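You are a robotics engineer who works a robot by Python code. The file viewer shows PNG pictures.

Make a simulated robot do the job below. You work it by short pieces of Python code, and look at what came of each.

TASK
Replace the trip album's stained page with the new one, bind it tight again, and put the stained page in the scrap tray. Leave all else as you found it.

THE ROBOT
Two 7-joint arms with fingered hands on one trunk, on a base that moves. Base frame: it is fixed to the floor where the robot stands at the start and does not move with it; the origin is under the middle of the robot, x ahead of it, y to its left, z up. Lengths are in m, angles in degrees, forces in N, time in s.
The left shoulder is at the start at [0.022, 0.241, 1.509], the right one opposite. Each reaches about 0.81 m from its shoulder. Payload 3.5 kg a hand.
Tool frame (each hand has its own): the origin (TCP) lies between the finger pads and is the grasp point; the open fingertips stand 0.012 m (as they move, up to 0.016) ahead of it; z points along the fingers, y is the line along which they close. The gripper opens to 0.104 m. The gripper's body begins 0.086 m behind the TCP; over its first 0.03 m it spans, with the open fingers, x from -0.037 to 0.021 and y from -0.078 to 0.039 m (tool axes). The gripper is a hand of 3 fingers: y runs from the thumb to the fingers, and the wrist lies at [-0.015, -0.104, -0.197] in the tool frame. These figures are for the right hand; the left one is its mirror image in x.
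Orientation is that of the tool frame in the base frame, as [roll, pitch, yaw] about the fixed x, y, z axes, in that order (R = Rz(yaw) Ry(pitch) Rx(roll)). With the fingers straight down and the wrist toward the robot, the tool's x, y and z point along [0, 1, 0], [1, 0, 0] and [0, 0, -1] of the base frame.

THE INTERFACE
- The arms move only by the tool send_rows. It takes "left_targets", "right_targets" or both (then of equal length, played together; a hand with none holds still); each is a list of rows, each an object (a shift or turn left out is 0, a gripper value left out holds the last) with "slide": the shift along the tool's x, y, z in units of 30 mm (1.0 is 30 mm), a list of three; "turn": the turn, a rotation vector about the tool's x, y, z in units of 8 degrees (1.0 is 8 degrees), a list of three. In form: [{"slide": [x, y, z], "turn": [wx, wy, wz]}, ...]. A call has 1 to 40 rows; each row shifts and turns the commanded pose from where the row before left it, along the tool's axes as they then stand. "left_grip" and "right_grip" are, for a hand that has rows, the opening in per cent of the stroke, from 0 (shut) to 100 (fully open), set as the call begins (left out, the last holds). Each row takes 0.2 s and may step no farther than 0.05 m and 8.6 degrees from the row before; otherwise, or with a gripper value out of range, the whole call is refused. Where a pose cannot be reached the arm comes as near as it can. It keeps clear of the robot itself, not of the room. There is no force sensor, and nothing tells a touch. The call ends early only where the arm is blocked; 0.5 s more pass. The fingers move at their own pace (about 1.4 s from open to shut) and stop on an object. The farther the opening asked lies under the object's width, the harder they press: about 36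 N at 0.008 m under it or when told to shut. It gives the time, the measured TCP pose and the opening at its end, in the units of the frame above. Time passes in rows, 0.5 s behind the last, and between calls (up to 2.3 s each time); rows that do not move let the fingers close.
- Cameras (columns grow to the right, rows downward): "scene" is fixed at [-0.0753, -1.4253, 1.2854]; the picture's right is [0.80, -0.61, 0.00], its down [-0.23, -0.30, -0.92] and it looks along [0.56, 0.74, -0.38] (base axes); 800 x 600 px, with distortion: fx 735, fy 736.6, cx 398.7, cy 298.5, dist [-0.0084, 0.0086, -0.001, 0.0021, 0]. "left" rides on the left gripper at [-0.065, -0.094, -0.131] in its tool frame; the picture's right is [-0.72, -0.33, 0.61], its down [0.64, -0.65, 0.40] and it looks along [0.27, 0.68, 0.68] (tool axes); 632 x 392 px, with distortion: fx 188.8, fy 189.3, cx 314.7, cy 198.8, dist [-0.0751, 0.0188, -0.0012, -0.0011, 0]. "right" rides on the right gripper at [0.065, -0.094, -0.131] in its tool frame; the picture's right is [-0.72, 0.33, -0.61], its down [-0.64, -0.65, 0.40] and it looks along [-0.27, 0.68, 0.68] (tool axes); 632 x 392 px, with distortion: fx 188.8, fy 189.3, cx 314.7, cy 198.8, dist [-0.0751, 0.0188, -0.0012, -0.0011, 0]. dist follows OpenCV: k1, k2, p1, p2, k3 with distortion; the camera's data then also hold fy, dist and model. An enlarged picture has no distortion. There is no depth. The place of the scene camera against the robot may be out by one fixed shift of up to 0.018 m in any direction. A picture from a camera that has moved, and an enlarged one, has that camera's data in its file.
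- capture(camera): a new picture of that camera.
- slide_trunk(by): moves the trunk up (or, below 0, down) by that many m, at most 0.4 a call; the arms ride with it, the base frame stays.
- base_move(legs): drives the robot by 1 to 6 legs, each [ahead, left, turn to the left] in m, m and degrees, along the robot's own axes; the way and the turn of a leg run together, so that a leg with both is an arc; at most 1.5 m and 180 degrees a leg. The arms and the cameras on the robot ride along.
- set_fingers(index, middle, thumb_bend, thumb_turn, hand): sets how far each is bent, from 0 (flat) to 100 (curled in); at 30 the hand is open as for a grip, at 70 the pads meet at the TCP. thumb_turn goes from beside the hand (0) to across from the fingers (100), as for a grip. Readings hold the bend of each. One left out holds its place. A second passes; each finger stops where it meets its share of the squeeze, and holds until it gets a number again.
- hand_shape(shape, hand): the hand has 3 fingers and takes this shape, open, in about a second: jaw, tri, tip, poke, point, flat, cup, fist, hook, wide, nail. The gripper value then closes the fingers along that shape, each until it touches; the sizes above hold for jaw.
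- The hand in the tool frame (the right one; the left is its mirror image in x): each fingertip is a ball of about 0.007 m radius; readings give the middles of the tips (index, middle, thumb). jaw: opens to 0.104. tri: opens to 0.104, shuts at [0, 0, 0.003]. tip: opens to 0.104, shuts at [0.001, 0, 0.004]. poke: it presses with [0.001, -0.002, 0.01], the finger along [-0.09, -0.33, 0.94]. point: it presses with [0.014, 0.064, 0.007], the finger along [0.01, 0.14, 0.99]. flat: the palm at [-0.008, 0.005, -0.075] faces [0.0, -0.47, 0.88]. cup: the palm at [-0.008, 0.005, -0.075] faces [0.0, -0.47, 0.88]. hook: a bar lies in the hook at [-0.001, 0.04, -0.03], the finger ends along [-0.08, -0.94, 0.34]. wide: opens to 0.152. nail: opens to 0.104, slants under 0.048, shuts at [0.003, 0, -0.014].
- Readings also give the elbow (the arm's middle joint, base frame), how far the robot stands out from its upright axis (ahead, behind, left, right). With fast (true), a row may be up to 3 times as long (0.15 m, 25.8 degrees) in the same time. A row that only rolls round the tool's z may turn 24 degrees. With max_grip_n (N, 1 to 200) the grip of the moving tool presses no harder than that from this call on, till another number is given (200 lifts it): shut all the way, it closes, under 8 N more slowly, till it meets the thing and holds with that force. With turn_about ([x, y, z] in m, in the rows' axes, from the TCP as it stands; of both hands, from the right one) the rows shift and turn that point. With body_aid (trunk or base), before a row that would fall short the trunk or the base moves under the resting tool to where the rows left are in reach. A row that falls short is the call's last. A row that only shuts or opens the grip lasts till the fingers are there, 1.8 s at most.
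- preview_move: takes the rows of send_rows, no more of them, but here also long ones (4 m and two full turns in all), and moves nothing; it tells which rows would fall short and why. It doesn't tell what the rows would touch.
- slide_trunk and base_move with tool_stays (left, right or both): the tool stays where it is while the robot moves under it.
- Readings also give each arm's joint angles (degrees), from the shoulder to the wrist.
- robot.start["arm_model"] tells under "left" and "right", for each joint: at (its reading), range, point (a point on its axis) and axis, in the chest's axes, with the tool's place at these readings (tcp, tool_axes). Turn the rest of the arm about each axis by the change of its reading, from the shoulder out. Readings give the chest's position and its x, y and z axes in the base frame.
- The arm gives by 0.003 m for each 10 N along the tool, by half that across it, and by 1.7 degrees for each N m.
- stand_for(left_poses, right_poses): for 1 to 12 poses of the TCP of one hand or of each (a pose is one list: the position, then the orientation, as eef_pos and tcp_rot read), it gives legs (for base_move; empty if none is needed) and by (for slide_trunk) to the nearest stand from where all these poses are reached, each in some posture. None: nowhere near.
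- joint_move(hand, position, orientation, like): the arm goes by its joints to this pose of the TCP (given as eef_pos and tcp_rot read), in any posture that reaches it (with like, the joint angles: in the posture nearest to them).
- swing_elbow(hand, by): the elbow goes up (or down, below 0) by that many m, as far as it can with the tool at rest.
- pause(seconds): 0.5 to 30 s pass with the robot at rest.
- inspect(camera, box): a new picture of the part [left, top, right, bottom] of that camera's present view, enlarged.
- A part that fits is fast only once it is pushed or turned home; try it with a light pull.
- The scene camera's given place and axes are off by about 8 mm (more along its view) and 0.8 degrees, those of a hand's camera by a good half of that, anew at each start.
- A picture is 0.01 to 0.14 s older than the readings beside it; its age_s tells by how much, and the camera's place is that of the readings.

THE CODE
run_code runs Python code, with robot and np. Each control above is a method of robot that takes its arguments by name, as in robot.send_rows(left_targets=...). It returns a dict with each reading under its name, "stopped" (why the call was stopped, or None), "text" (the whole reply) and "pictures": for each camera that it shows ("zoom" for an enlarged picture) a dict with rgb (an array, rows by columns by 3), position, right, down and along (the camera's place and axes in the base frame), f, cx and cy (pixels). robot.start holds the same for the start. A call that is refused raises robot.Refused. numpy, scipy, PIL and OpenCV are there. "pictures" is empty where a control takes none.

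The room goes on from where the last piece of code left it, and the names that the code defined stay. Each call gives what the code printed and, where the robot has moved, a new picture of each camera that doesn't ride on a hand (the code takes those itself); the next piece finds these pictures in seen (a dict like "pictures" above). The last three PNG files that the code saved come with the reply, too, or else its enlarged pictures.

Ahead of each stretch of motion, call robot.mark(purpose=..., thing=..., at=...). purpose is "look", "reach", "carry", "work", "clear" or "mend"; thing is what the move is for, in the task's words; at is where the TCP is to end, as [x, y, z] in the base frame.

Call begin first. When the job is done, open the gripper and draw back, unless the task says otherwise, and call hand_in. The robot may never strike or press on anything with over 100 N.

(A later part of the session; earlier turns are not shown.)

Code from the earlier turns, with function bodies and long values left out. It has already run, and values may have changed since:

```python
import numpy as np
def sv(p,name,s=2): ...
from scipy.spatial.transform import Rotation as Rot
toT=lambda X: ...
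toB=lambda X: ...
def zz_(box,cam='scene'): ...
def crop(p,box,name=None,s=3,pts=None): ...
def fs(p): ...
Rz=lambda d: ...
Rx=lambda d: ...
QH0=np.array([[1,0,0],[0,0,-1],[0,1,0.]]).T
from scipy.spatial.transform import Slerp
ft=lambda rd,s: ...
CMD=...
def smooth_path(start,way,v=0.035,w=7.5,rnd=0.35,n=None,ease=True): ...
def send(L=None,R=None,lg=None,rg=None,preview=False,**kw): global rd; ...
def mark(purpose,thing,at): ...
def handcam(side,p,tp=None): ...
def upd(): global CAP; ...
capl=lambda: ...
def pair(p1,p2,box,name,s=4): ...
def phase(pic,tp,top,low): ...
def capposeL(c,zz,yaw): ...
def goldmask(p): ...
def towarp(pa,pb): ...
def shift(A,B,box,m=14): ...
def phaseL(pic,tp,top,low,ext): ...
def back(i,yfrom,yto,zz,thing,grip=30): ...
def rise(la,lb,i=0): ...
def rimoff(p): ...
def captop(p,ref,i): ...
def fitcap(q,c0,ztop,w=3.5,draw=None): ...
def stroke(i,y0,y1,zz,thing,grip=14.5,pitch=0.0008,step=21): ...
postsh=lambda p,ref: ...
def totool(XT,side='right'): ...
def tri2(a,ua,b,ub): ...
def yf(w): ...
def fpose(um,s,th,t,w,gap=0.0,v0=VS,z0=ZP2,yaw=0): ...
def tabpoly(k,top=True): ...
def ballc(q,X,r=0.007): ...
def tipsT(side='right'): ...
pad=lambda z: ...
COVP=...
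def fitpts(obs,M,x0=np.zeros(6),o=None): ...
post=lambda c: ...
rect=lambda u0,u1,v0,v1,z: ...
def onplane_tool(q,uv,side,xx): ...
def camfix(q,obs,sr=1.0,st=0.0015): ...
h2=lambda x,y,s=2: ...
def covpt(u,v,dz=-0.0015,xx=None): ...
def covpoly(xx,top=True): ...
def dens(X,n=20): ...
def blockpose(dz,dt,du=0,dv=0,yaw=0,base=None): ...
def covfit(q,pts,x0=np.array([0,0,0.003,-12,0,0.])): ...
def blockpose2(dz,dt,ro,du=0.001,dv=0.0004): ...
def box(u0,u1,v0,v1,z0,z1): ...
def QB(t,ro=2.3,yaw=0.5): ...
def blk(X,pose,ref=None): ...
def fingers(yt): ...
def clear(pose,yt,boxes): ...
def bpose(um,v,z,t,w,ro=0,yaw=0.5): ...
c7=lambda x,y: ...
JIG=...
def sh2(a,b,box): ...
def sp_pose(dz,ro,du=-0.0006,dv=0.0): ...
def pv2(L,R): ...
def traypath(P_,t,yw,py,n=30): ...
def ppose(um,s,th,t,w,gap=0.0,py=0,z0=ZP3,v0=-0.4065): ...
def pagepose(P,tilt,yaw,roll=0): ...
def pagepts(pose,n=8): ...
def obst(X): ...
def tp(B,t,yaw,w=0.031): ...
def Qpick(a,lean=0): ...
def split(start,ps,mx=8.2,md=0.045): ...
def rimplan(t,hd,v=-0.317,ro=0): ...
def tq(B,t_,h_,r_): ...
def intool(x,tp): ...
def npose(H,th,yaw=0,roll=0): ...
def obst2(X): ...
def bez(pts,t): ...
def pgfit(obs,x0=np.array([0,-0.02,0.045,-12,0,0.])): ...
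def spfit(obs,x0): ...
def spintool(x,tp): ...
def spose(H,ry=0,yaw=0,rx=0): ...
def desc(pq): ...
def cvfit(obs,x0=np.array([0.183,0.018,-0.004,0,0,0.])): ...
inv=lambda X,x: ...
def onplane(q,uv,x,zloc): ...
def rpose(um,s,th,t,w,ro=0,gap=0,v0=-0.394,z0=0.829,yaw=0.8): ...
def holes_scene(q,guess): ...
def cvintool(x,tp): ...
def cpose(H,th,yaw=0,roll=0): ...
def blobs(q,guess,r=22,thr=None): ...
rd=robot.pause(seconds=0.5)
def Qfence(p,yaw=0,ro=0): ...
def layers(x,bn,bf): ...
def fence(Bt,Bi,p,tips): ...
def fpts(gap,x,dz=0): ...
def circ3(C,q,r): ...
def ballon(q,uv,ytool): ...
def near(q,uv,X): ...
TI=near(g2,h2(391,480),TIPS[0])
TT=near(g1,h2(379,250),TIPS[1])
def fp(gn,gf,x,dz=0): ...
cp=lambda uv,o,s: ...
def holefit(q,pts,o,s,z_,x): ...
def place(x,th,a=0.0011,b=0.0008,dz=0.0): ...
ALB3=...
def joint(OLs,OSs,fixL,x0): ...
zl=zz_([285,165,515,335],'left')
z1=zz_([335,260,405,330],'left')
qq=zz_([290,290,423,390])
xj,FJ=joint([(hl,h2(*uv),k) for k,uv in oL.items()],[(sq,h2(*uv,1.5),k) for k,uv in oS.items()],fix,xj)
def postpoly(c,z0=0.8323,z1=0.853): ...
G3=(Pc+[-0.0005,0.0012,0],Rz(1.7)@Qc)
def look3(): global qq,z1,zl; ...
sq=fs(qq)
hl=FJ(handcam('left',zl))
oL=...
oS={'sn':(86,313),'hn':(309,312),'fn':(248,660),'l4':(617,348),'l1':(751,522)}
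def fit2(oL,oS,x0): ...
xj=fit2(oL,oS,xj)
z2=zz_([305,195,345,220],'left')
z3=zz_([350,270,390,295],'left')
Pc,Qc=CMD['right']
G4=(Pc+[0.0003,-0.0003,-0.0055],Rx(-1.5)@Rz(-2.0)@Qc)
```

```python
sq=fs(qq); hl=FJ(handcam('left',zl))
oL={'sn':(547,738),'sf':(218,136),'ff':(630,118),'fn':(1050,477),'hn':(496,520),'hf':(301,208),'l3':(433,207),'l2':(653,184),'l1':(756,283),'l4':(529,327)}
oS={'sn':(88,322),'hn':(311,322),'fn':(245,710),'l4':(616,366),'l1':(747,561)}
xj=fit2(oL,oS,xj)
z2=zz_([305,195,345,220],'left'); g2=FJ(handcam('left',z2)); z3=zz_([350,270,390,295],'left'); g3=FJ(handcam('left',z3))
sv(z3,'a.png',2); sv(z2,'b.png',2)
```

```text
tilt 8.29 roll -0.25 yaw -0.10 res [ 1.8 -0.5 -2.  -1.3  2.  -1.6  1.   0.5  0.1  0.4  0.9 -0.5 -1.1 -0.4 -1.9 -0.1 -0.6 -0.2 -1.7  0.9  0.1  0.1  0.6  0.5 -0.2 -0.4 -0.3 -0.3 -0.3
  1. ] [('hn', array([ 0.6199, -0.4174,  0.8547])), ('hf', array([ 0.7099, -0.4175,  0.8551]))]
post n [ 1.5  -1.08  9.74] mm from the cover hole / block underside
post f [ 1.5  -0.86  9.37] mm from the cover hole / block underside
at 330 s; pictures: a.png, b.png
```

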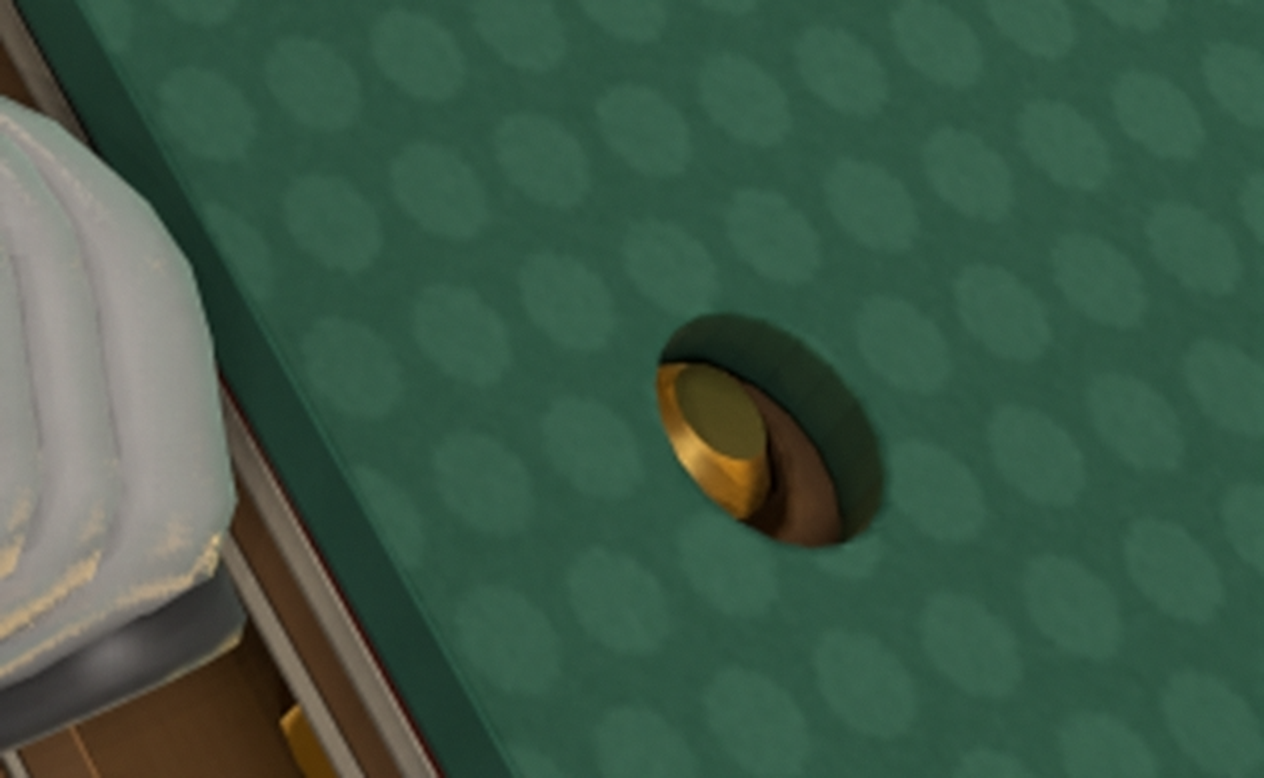

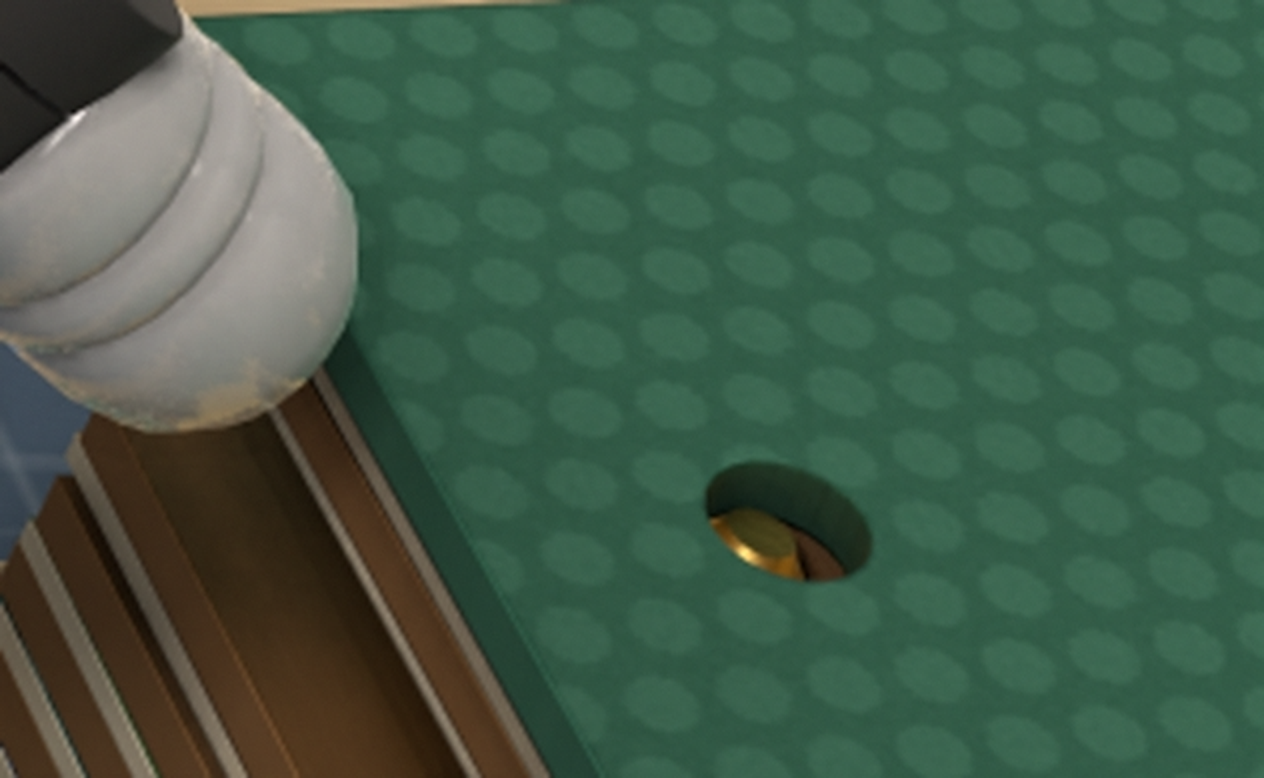

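```python
Pc,Qc=CMD['right']
G5=(Pc+[0.0008,-0.0006,0.0],Rx(-1.0)@Rz(-2.6)@Qc)
mark('carry','cover with pages 1 and 2',G5[0]); send(R=smooth_path(CMD['right'],[G5],n=3,ease=False)); print(ft(rd,'right').ravel())
look3()
```

```text
right t 331.1 at [ 0.6744 -0.5488  0.8678] err mm [-0.6  0.6 -0.1] deg [ 0.5 -0.2  0.1] w 0.0138 q [5.8, 77.8, -58.8, 107.9, 109.1, -21.5, 100.6]
[ 0.0118  0.0109  0.0033 -0.0099  0.011  -0.0016 -0.0019 -0.0109  0.002 ]
at 331 s; pictures: scene, a.png, b.png, c.png
```

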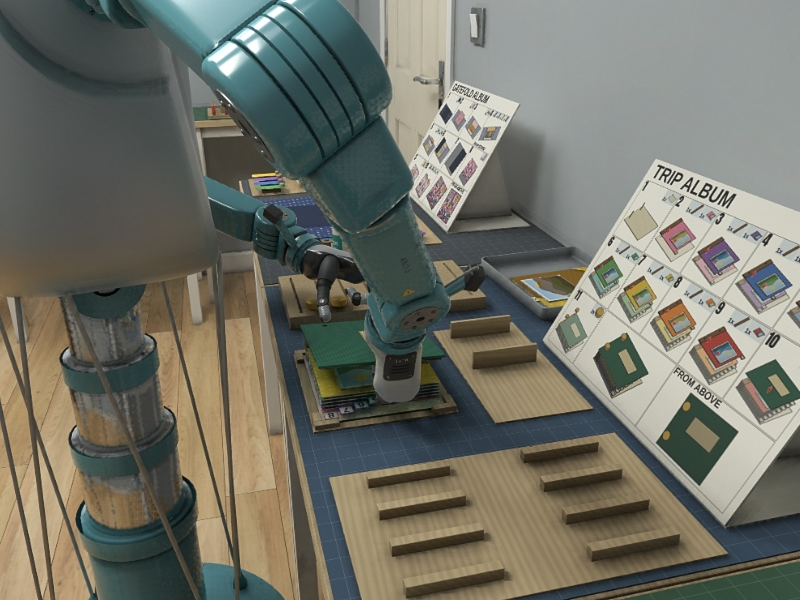

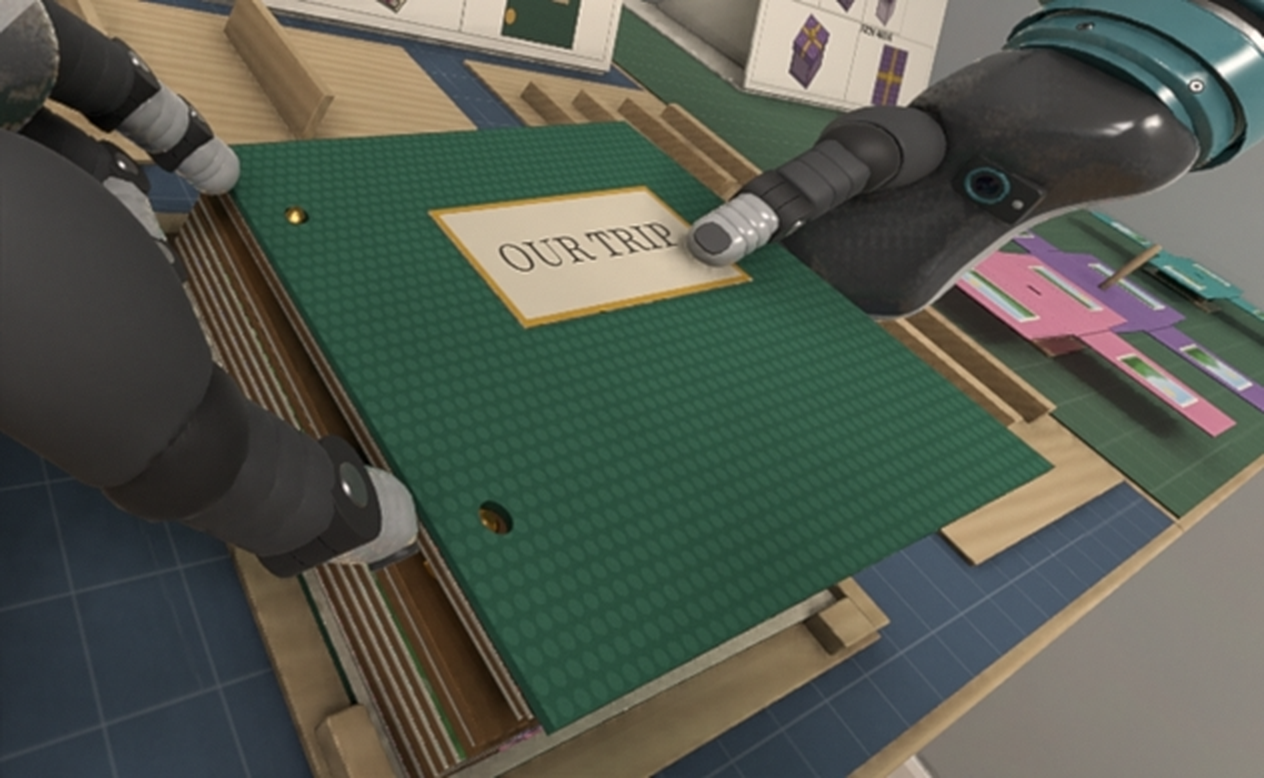

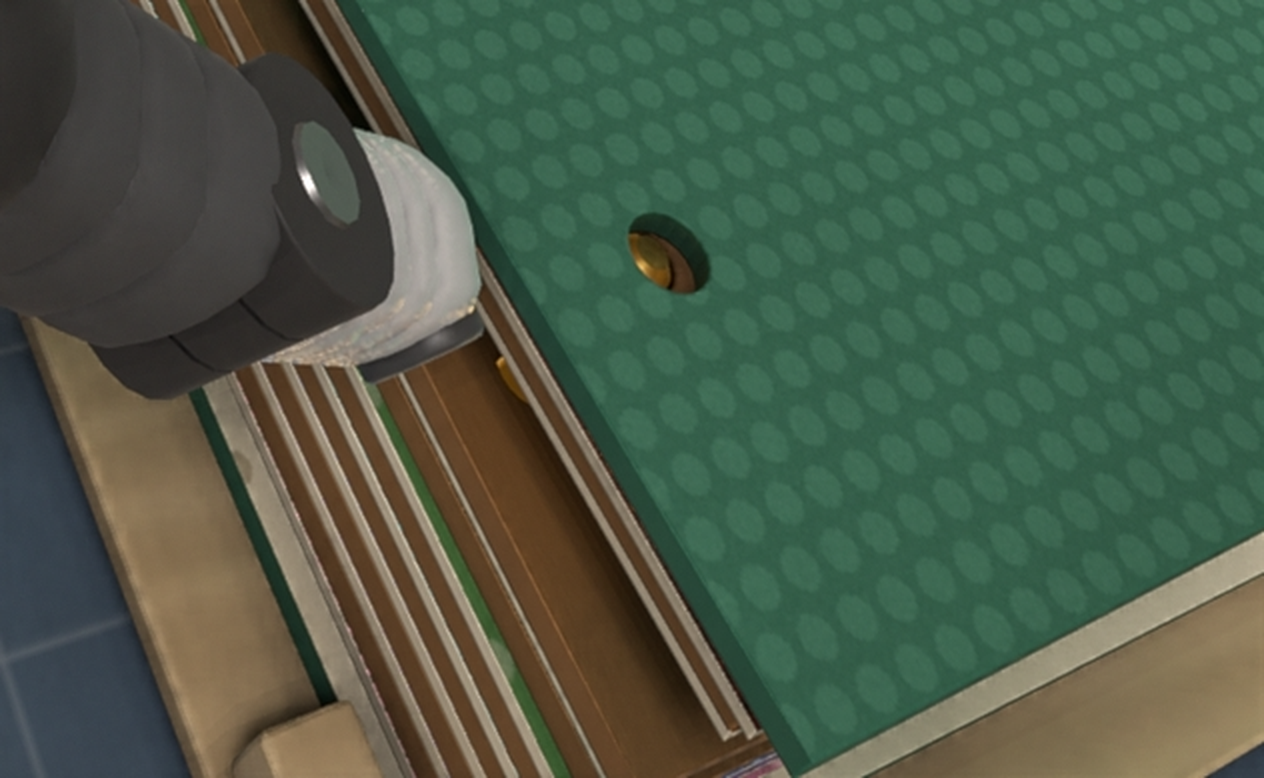

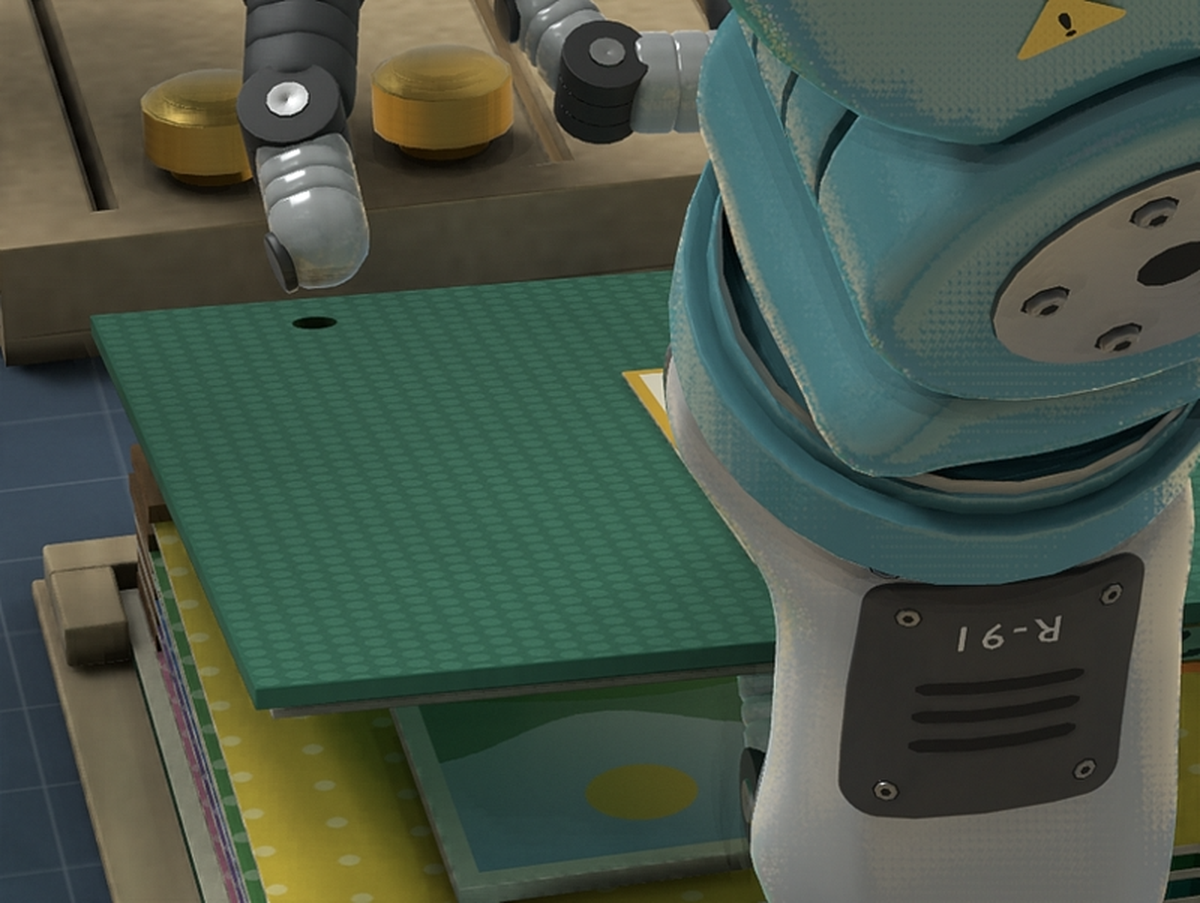

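```python
sq=fs(qq); hl=FJ(handcam('left',zl))
oL={'sn':(553,731),'ff':(625,121),'fn':(1055,466),'hn':(495,517),'hf':(296,215),'l3':(428,213),'l2':(646,187),'l1':(752,281),'l4':(524,327)}
oS={'sn':(90,317),'hn':(314,323),'fn':(256,693),'l4':(621,373)}
xj=fit2(oL,oS,xj)
z2=zz_([305,195,345,220],'left'); g2=FJ(handcam('left',z2)); z3=zz_([350,270,390,295],'left'); g3=FJ(handcam('left',z3))
sv(z3,'a.png',2); sv(z2,'b.png',2)
z4=zz_([360,300,400,335],'left'); g4=FJ(handcam('left',z4)); sv(z4,'c.png',2)
Pl,Ql=CMD['left']
for X in (TI,TT): print(inv(toT(FJ({'position':toB(Pl+Ql@X),'right':np.zeros(3),'down':np.zeros(3),'along':np.zeros(3)})['position']),xj).round(4))
```

```text
tilt 8.70 roll 1.83 yaw -0.07 res [ 1.  -0.1  0.8 -0.8 -0.1  0.9  0.6  0.6  1.2 -0.2 -1.2 -0.7 -1.5 -0.5 -0.6 -0.2 -0.9  1.3  0.3 -0.3  0.8  0.3 -0.4 -0.2 -0.2  0. ] [('hn', array([ 0.6203, -0.4178,  0.8547])), ('hf', array([ 0.7103, -0.4179,  0.8518]))]
post n [ 1.11 -0.66  9.83] mm from the cover hole / block underside
post f [ 1.06 -0.98 12.68] mm from the cover hole / block underside
[ 0.72   -0.3937  0.8563]
[ 0.626  -0.3887  0.8524]
at 331 s; pictures: a.png, b.png, c.png
```

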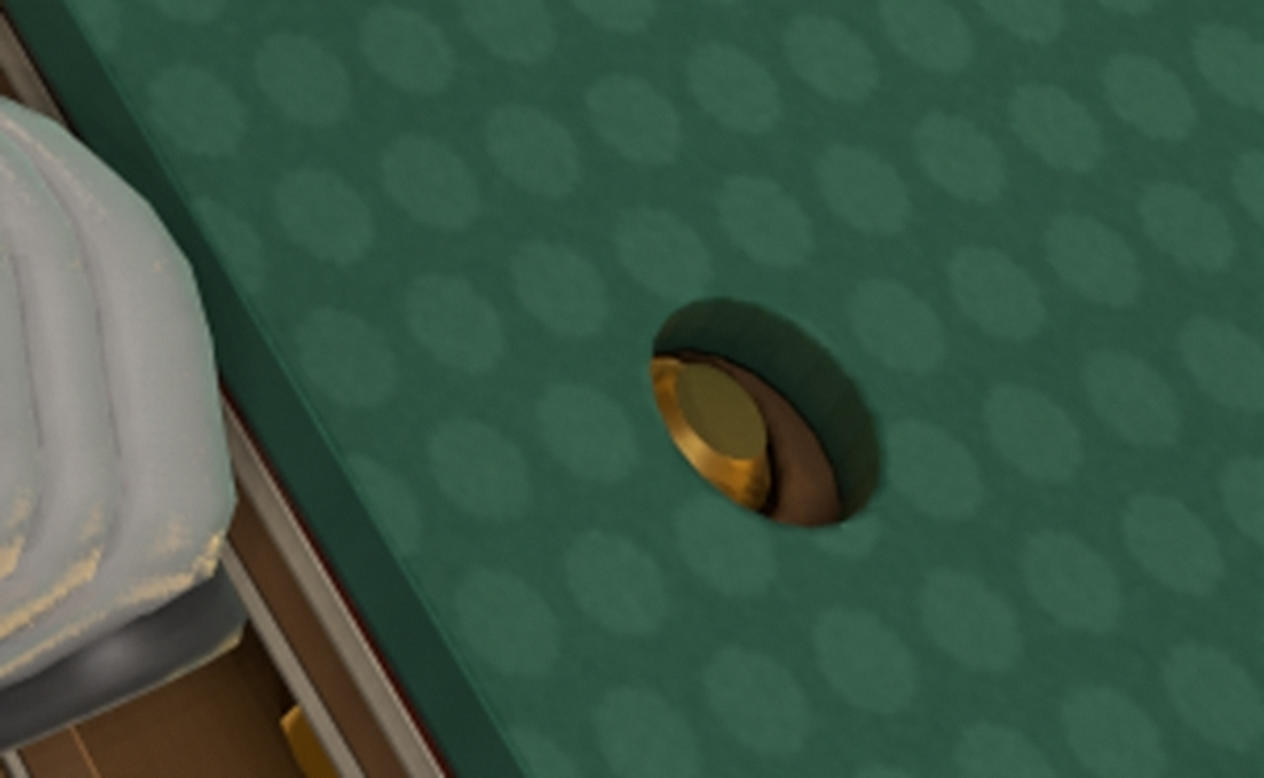

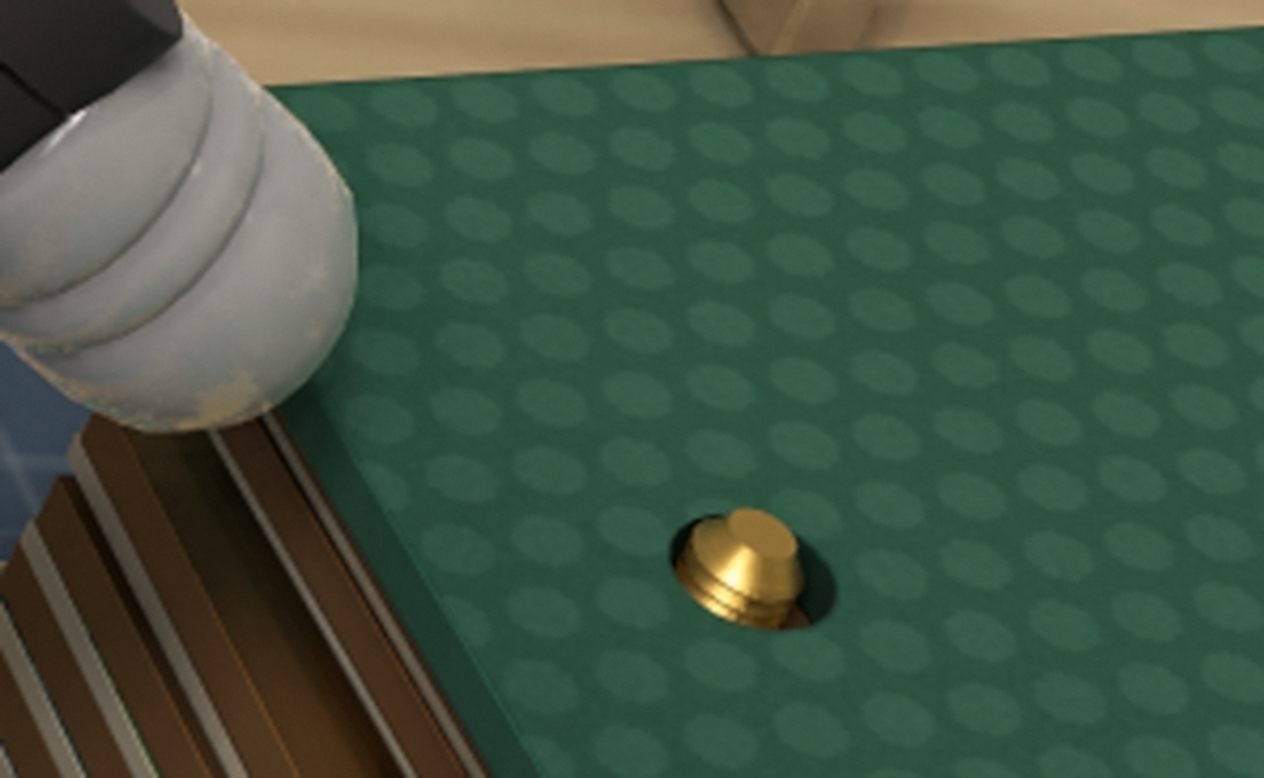

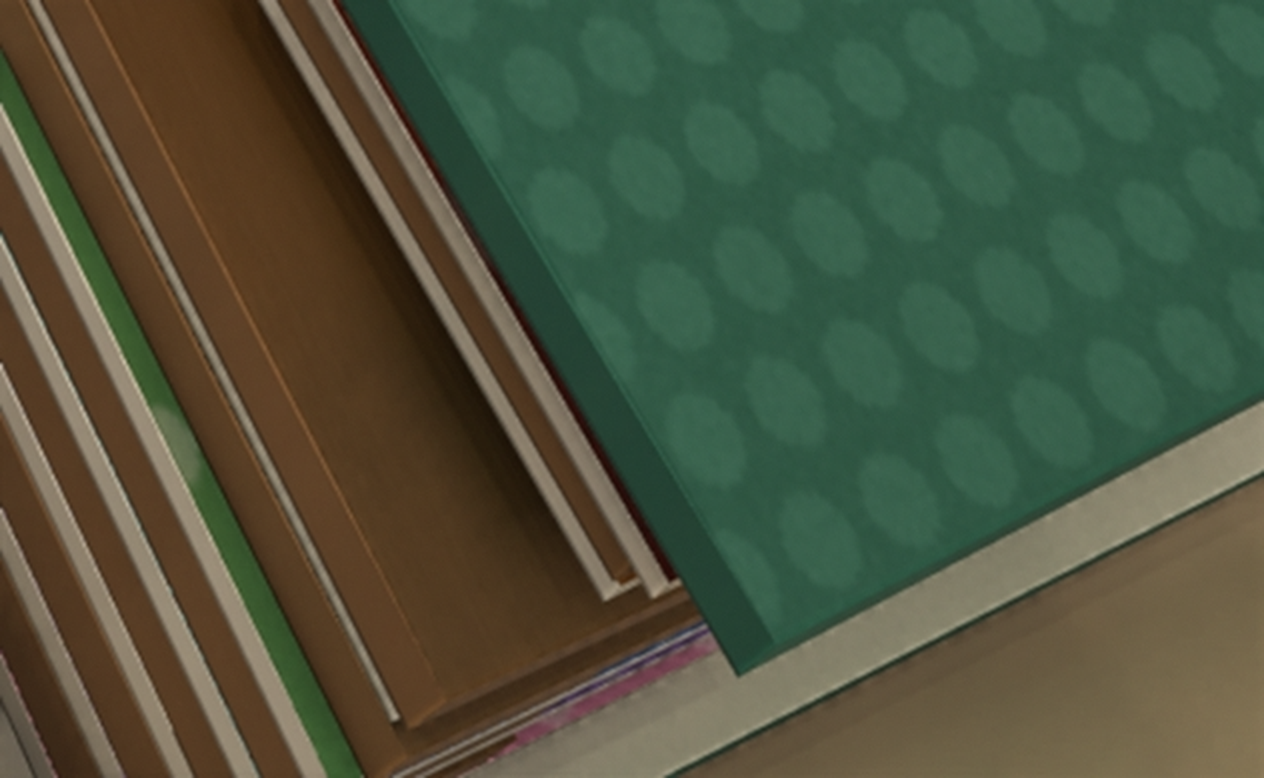

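```python
Pc,Qc=CMD['right']; Bm=Pc+Qc@np.array([-0.0099,0.011,-0.0005]); print(Bm,Rot.from_matrix(Qc@QH0.T).as_euler('xyz',degrees=True))
W=0.025
G6=bpose(Bm[0]-0.001,Bm[1]+0.001,Bm[2]-0.001,19,W,1.5,-1.0); print(G6[0]-Pc,clear(G6,yf(W),{**JIG,**ALB3}))
sl=Slerp([0,1],Rot.from_matrix([Qc,G6[1]]))
pr=[(Pc+(G6[0]-Pc)*a_,sl(b_).as_matrix()) for a_,b_ in [(0.7,0.33),(1,0.66),(1,1)]]
mark('carry','cover with pages 1 and 2',G6[0]); send(R=pr,rg=24); print(ft(rd,'right').ravel())
look3()
```

```text
[ 0.6647 -0.5527  0.8578] [-16.0491   1.7776  -0.8248]
[ 0.0003 -0.0001  0.0083] {'p3': np.float64(10.8), 'pad3': np.float64(11.2)}
right t 332.4 at [ 0.6764 -0.5475  0.8746] err mm [ 1.2  2.  -1.6] deg [ 0.1 -0.2  0.1] w 0.0223 q [9.0, 79.9, -61.3, 112.1, 94.4, -21.3, 117.0]
[ 0.0123  0.0139  0.0032 -0.0104  0.0127 -0.0022 -0.0018 -0.012   0.0006]
at 332 s; pictures: scene, a.png, b.png, c.png
```

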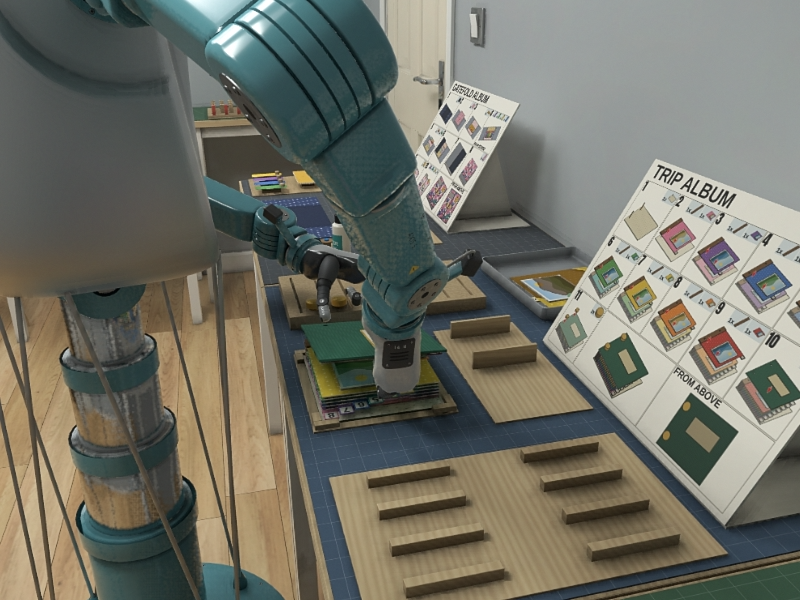

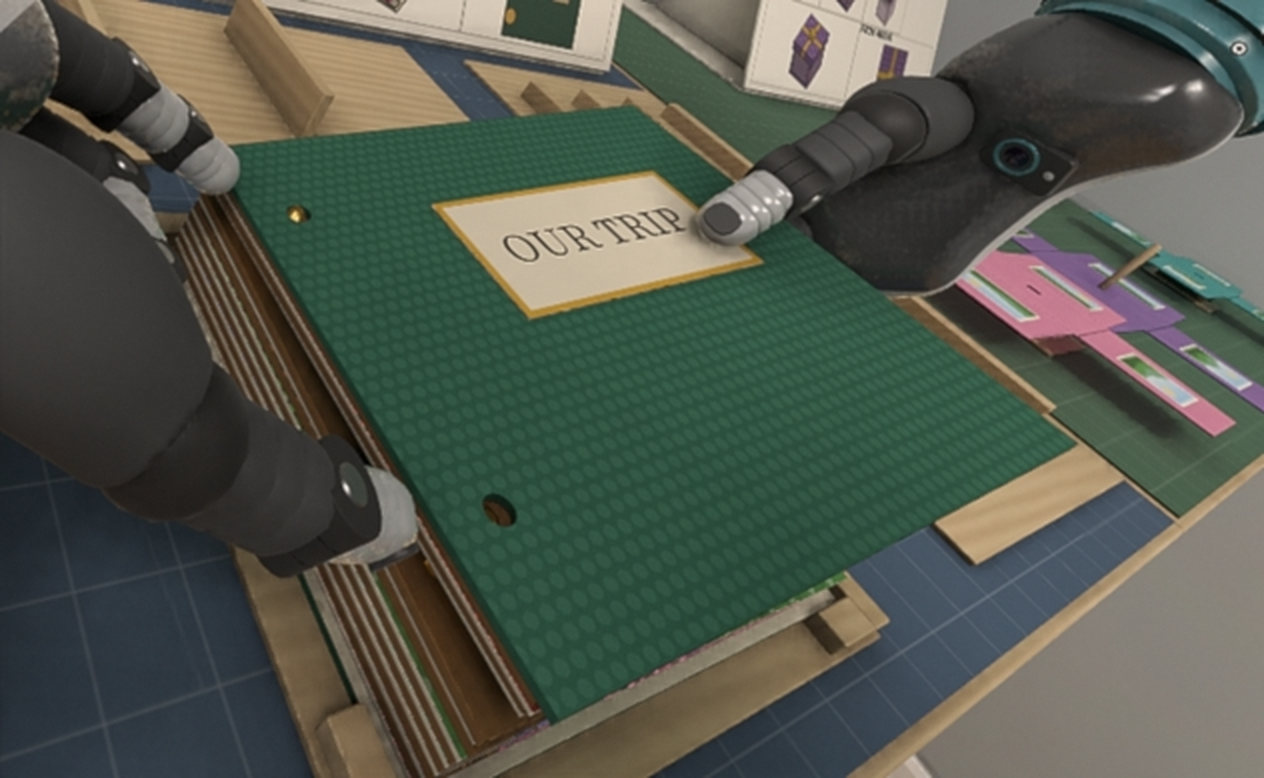

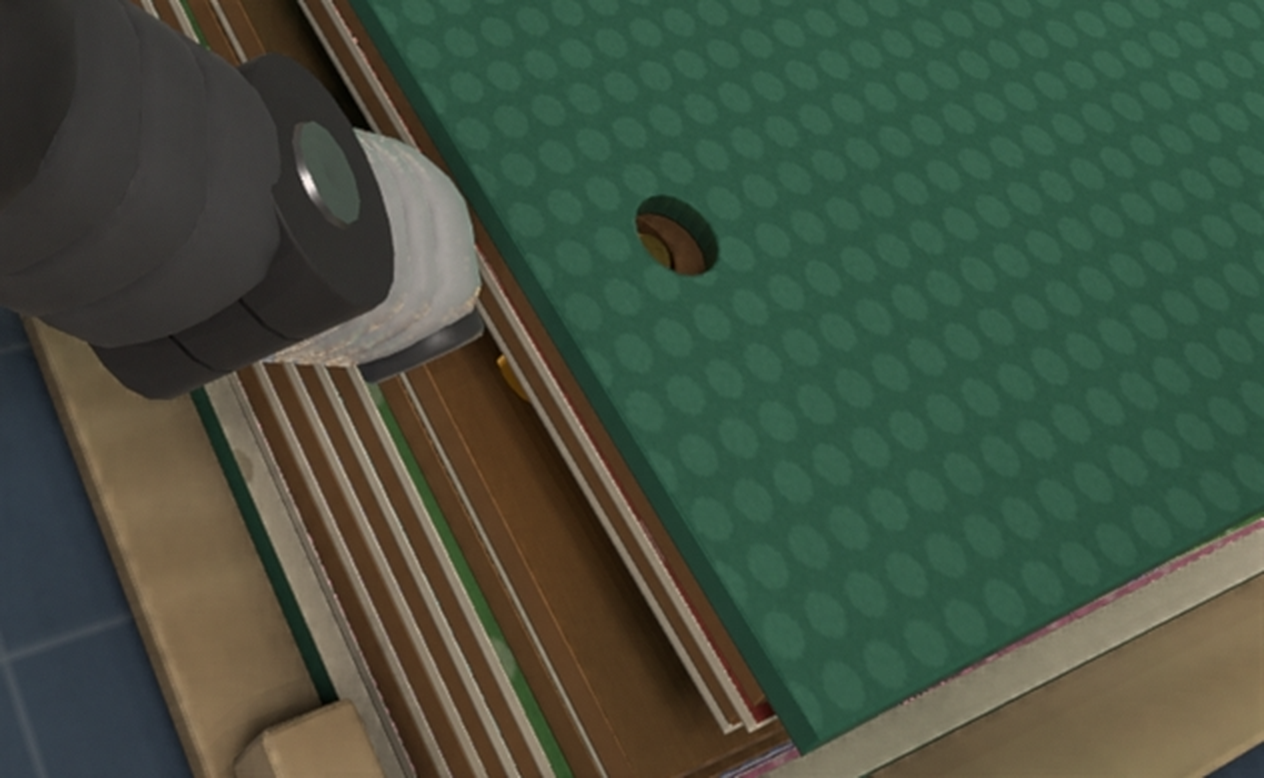

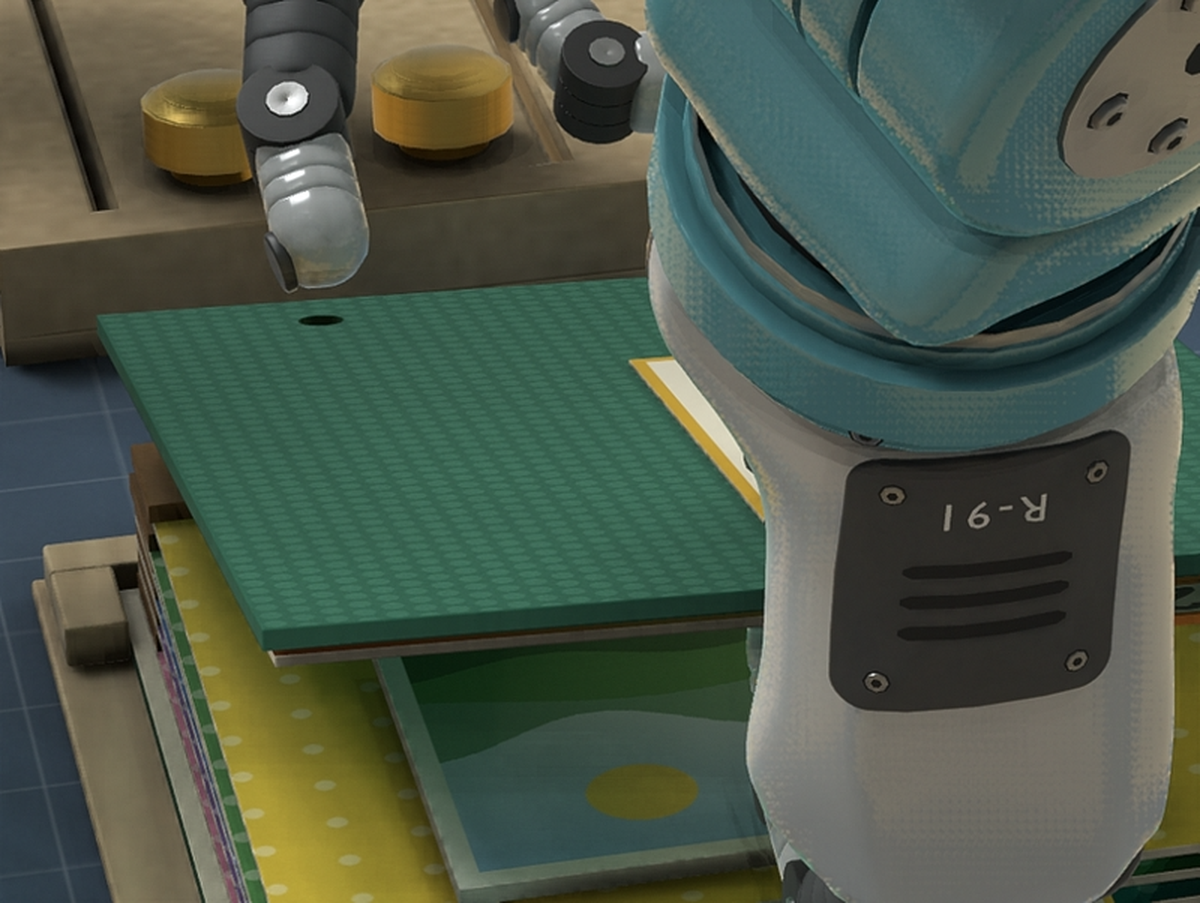

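```python
zr=zz_([200,130,420,330],'right'); sv(zr,'a.png',2)
z3=zz_([350,270,390,295],'left'); sv(z3,'b.png',2)
z5=zz_([410,195,460,230],'left'); sv(z5,'c.png',2)
print(rd['right_bend'],rd['right_shape'])
```

```text
[64.0, 70.0, 63.0, 100.0] jaw
at 332 s; pictures: a.png, b.png, c.png
```

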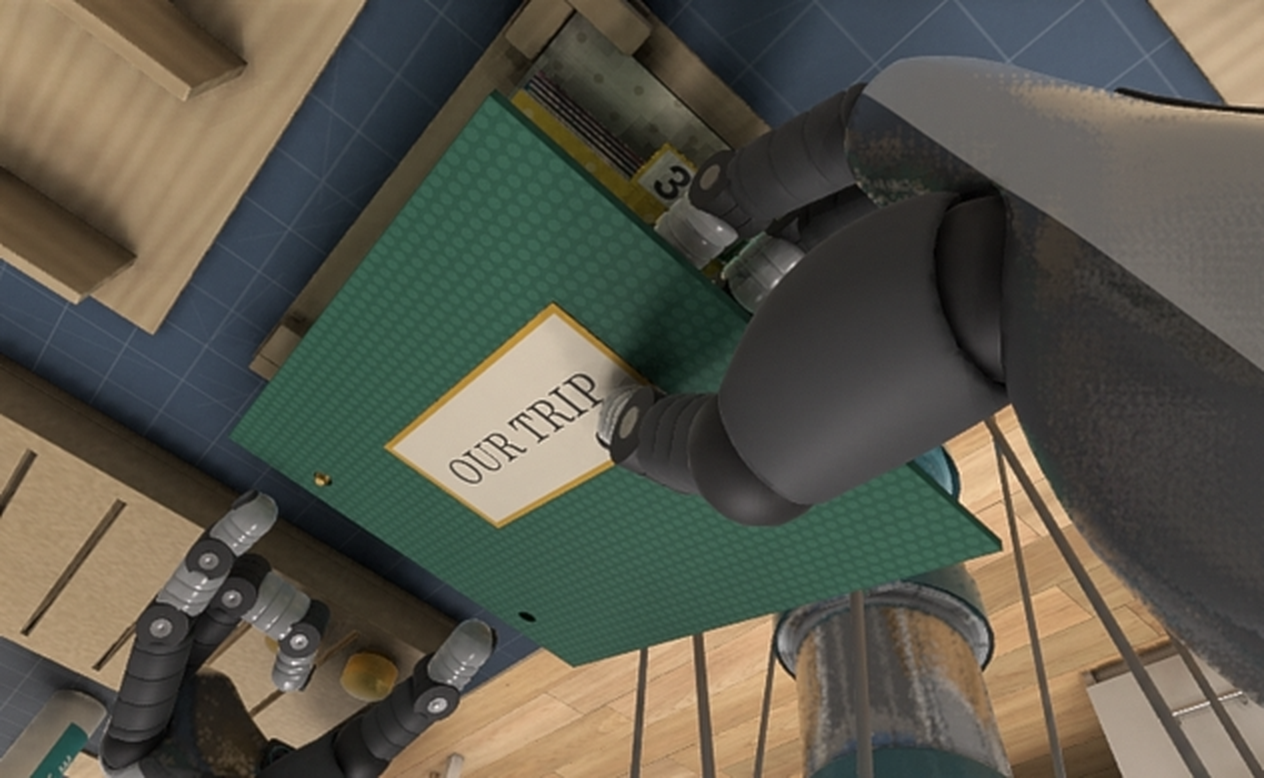

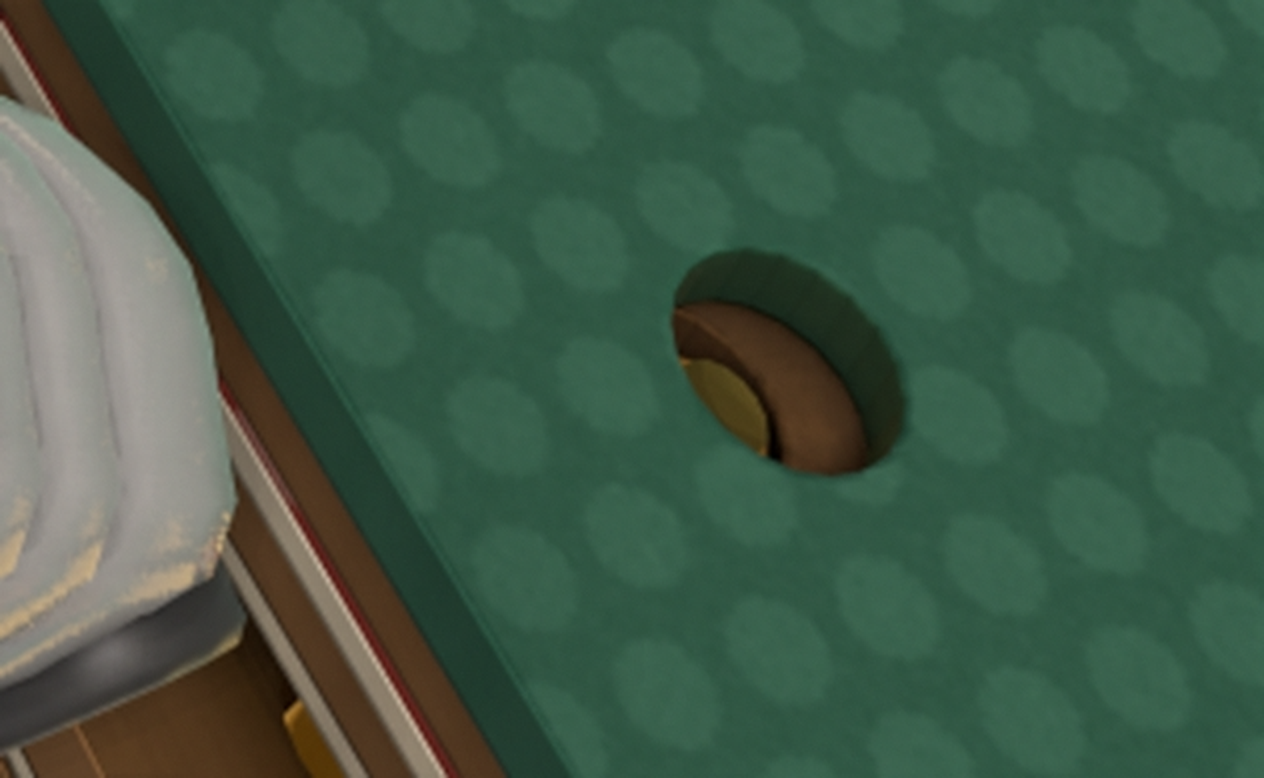

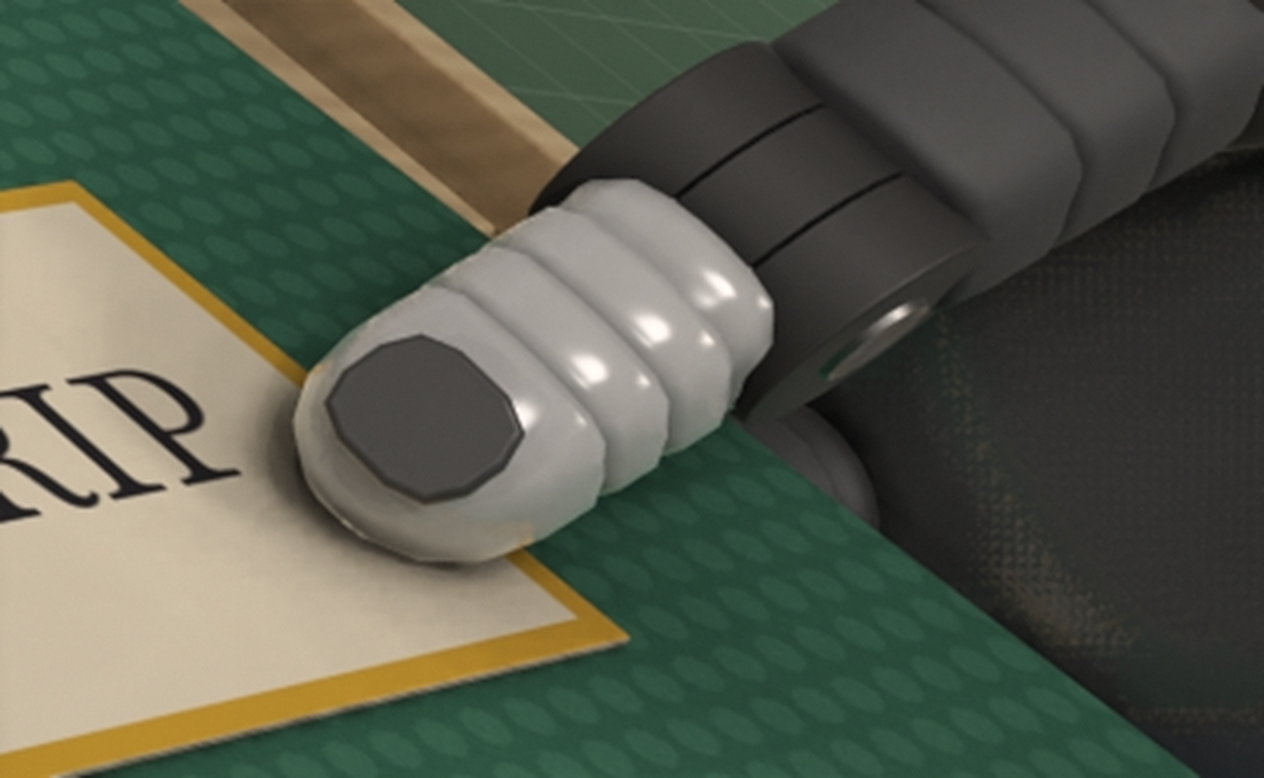

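```python
Pc,Qc=CMD['right']; W=0.0333
G7=(Pc+[0,0.001,0.001],Qc); print(clear(G7,yf(W),{**JIG,**ALB3}))
mark('carry','cover with pages 1 and 2',G7[0]); send(R=[G7,G7],rg=32); print(ft(rd,'right').ravel(),rd['right_bend'])
look3()
```

```text
{'tab4': np.float64(11.4), 'p3': np.float64(8.5), 'pad3': np.float64(9.4)}
right t 333.4 at [ 0.6765 -0.5482  0.8773] err mm [1.3 0.3 0.1] deg [ 0.  -0.2  0.1] w 0.0348 q [9.1, 80.3, -61.2, 112.4, 94.4, -21.5, 117.3]
[ 0.0064  0.0244  0.0043 -0.0107  0.027   0.0032 -0.0005 -0.0237  0.0027] [57.0, 54.0, 57.0, 100.0]
at 333 s; pictures: scene, a.png, b.png, c.png
```

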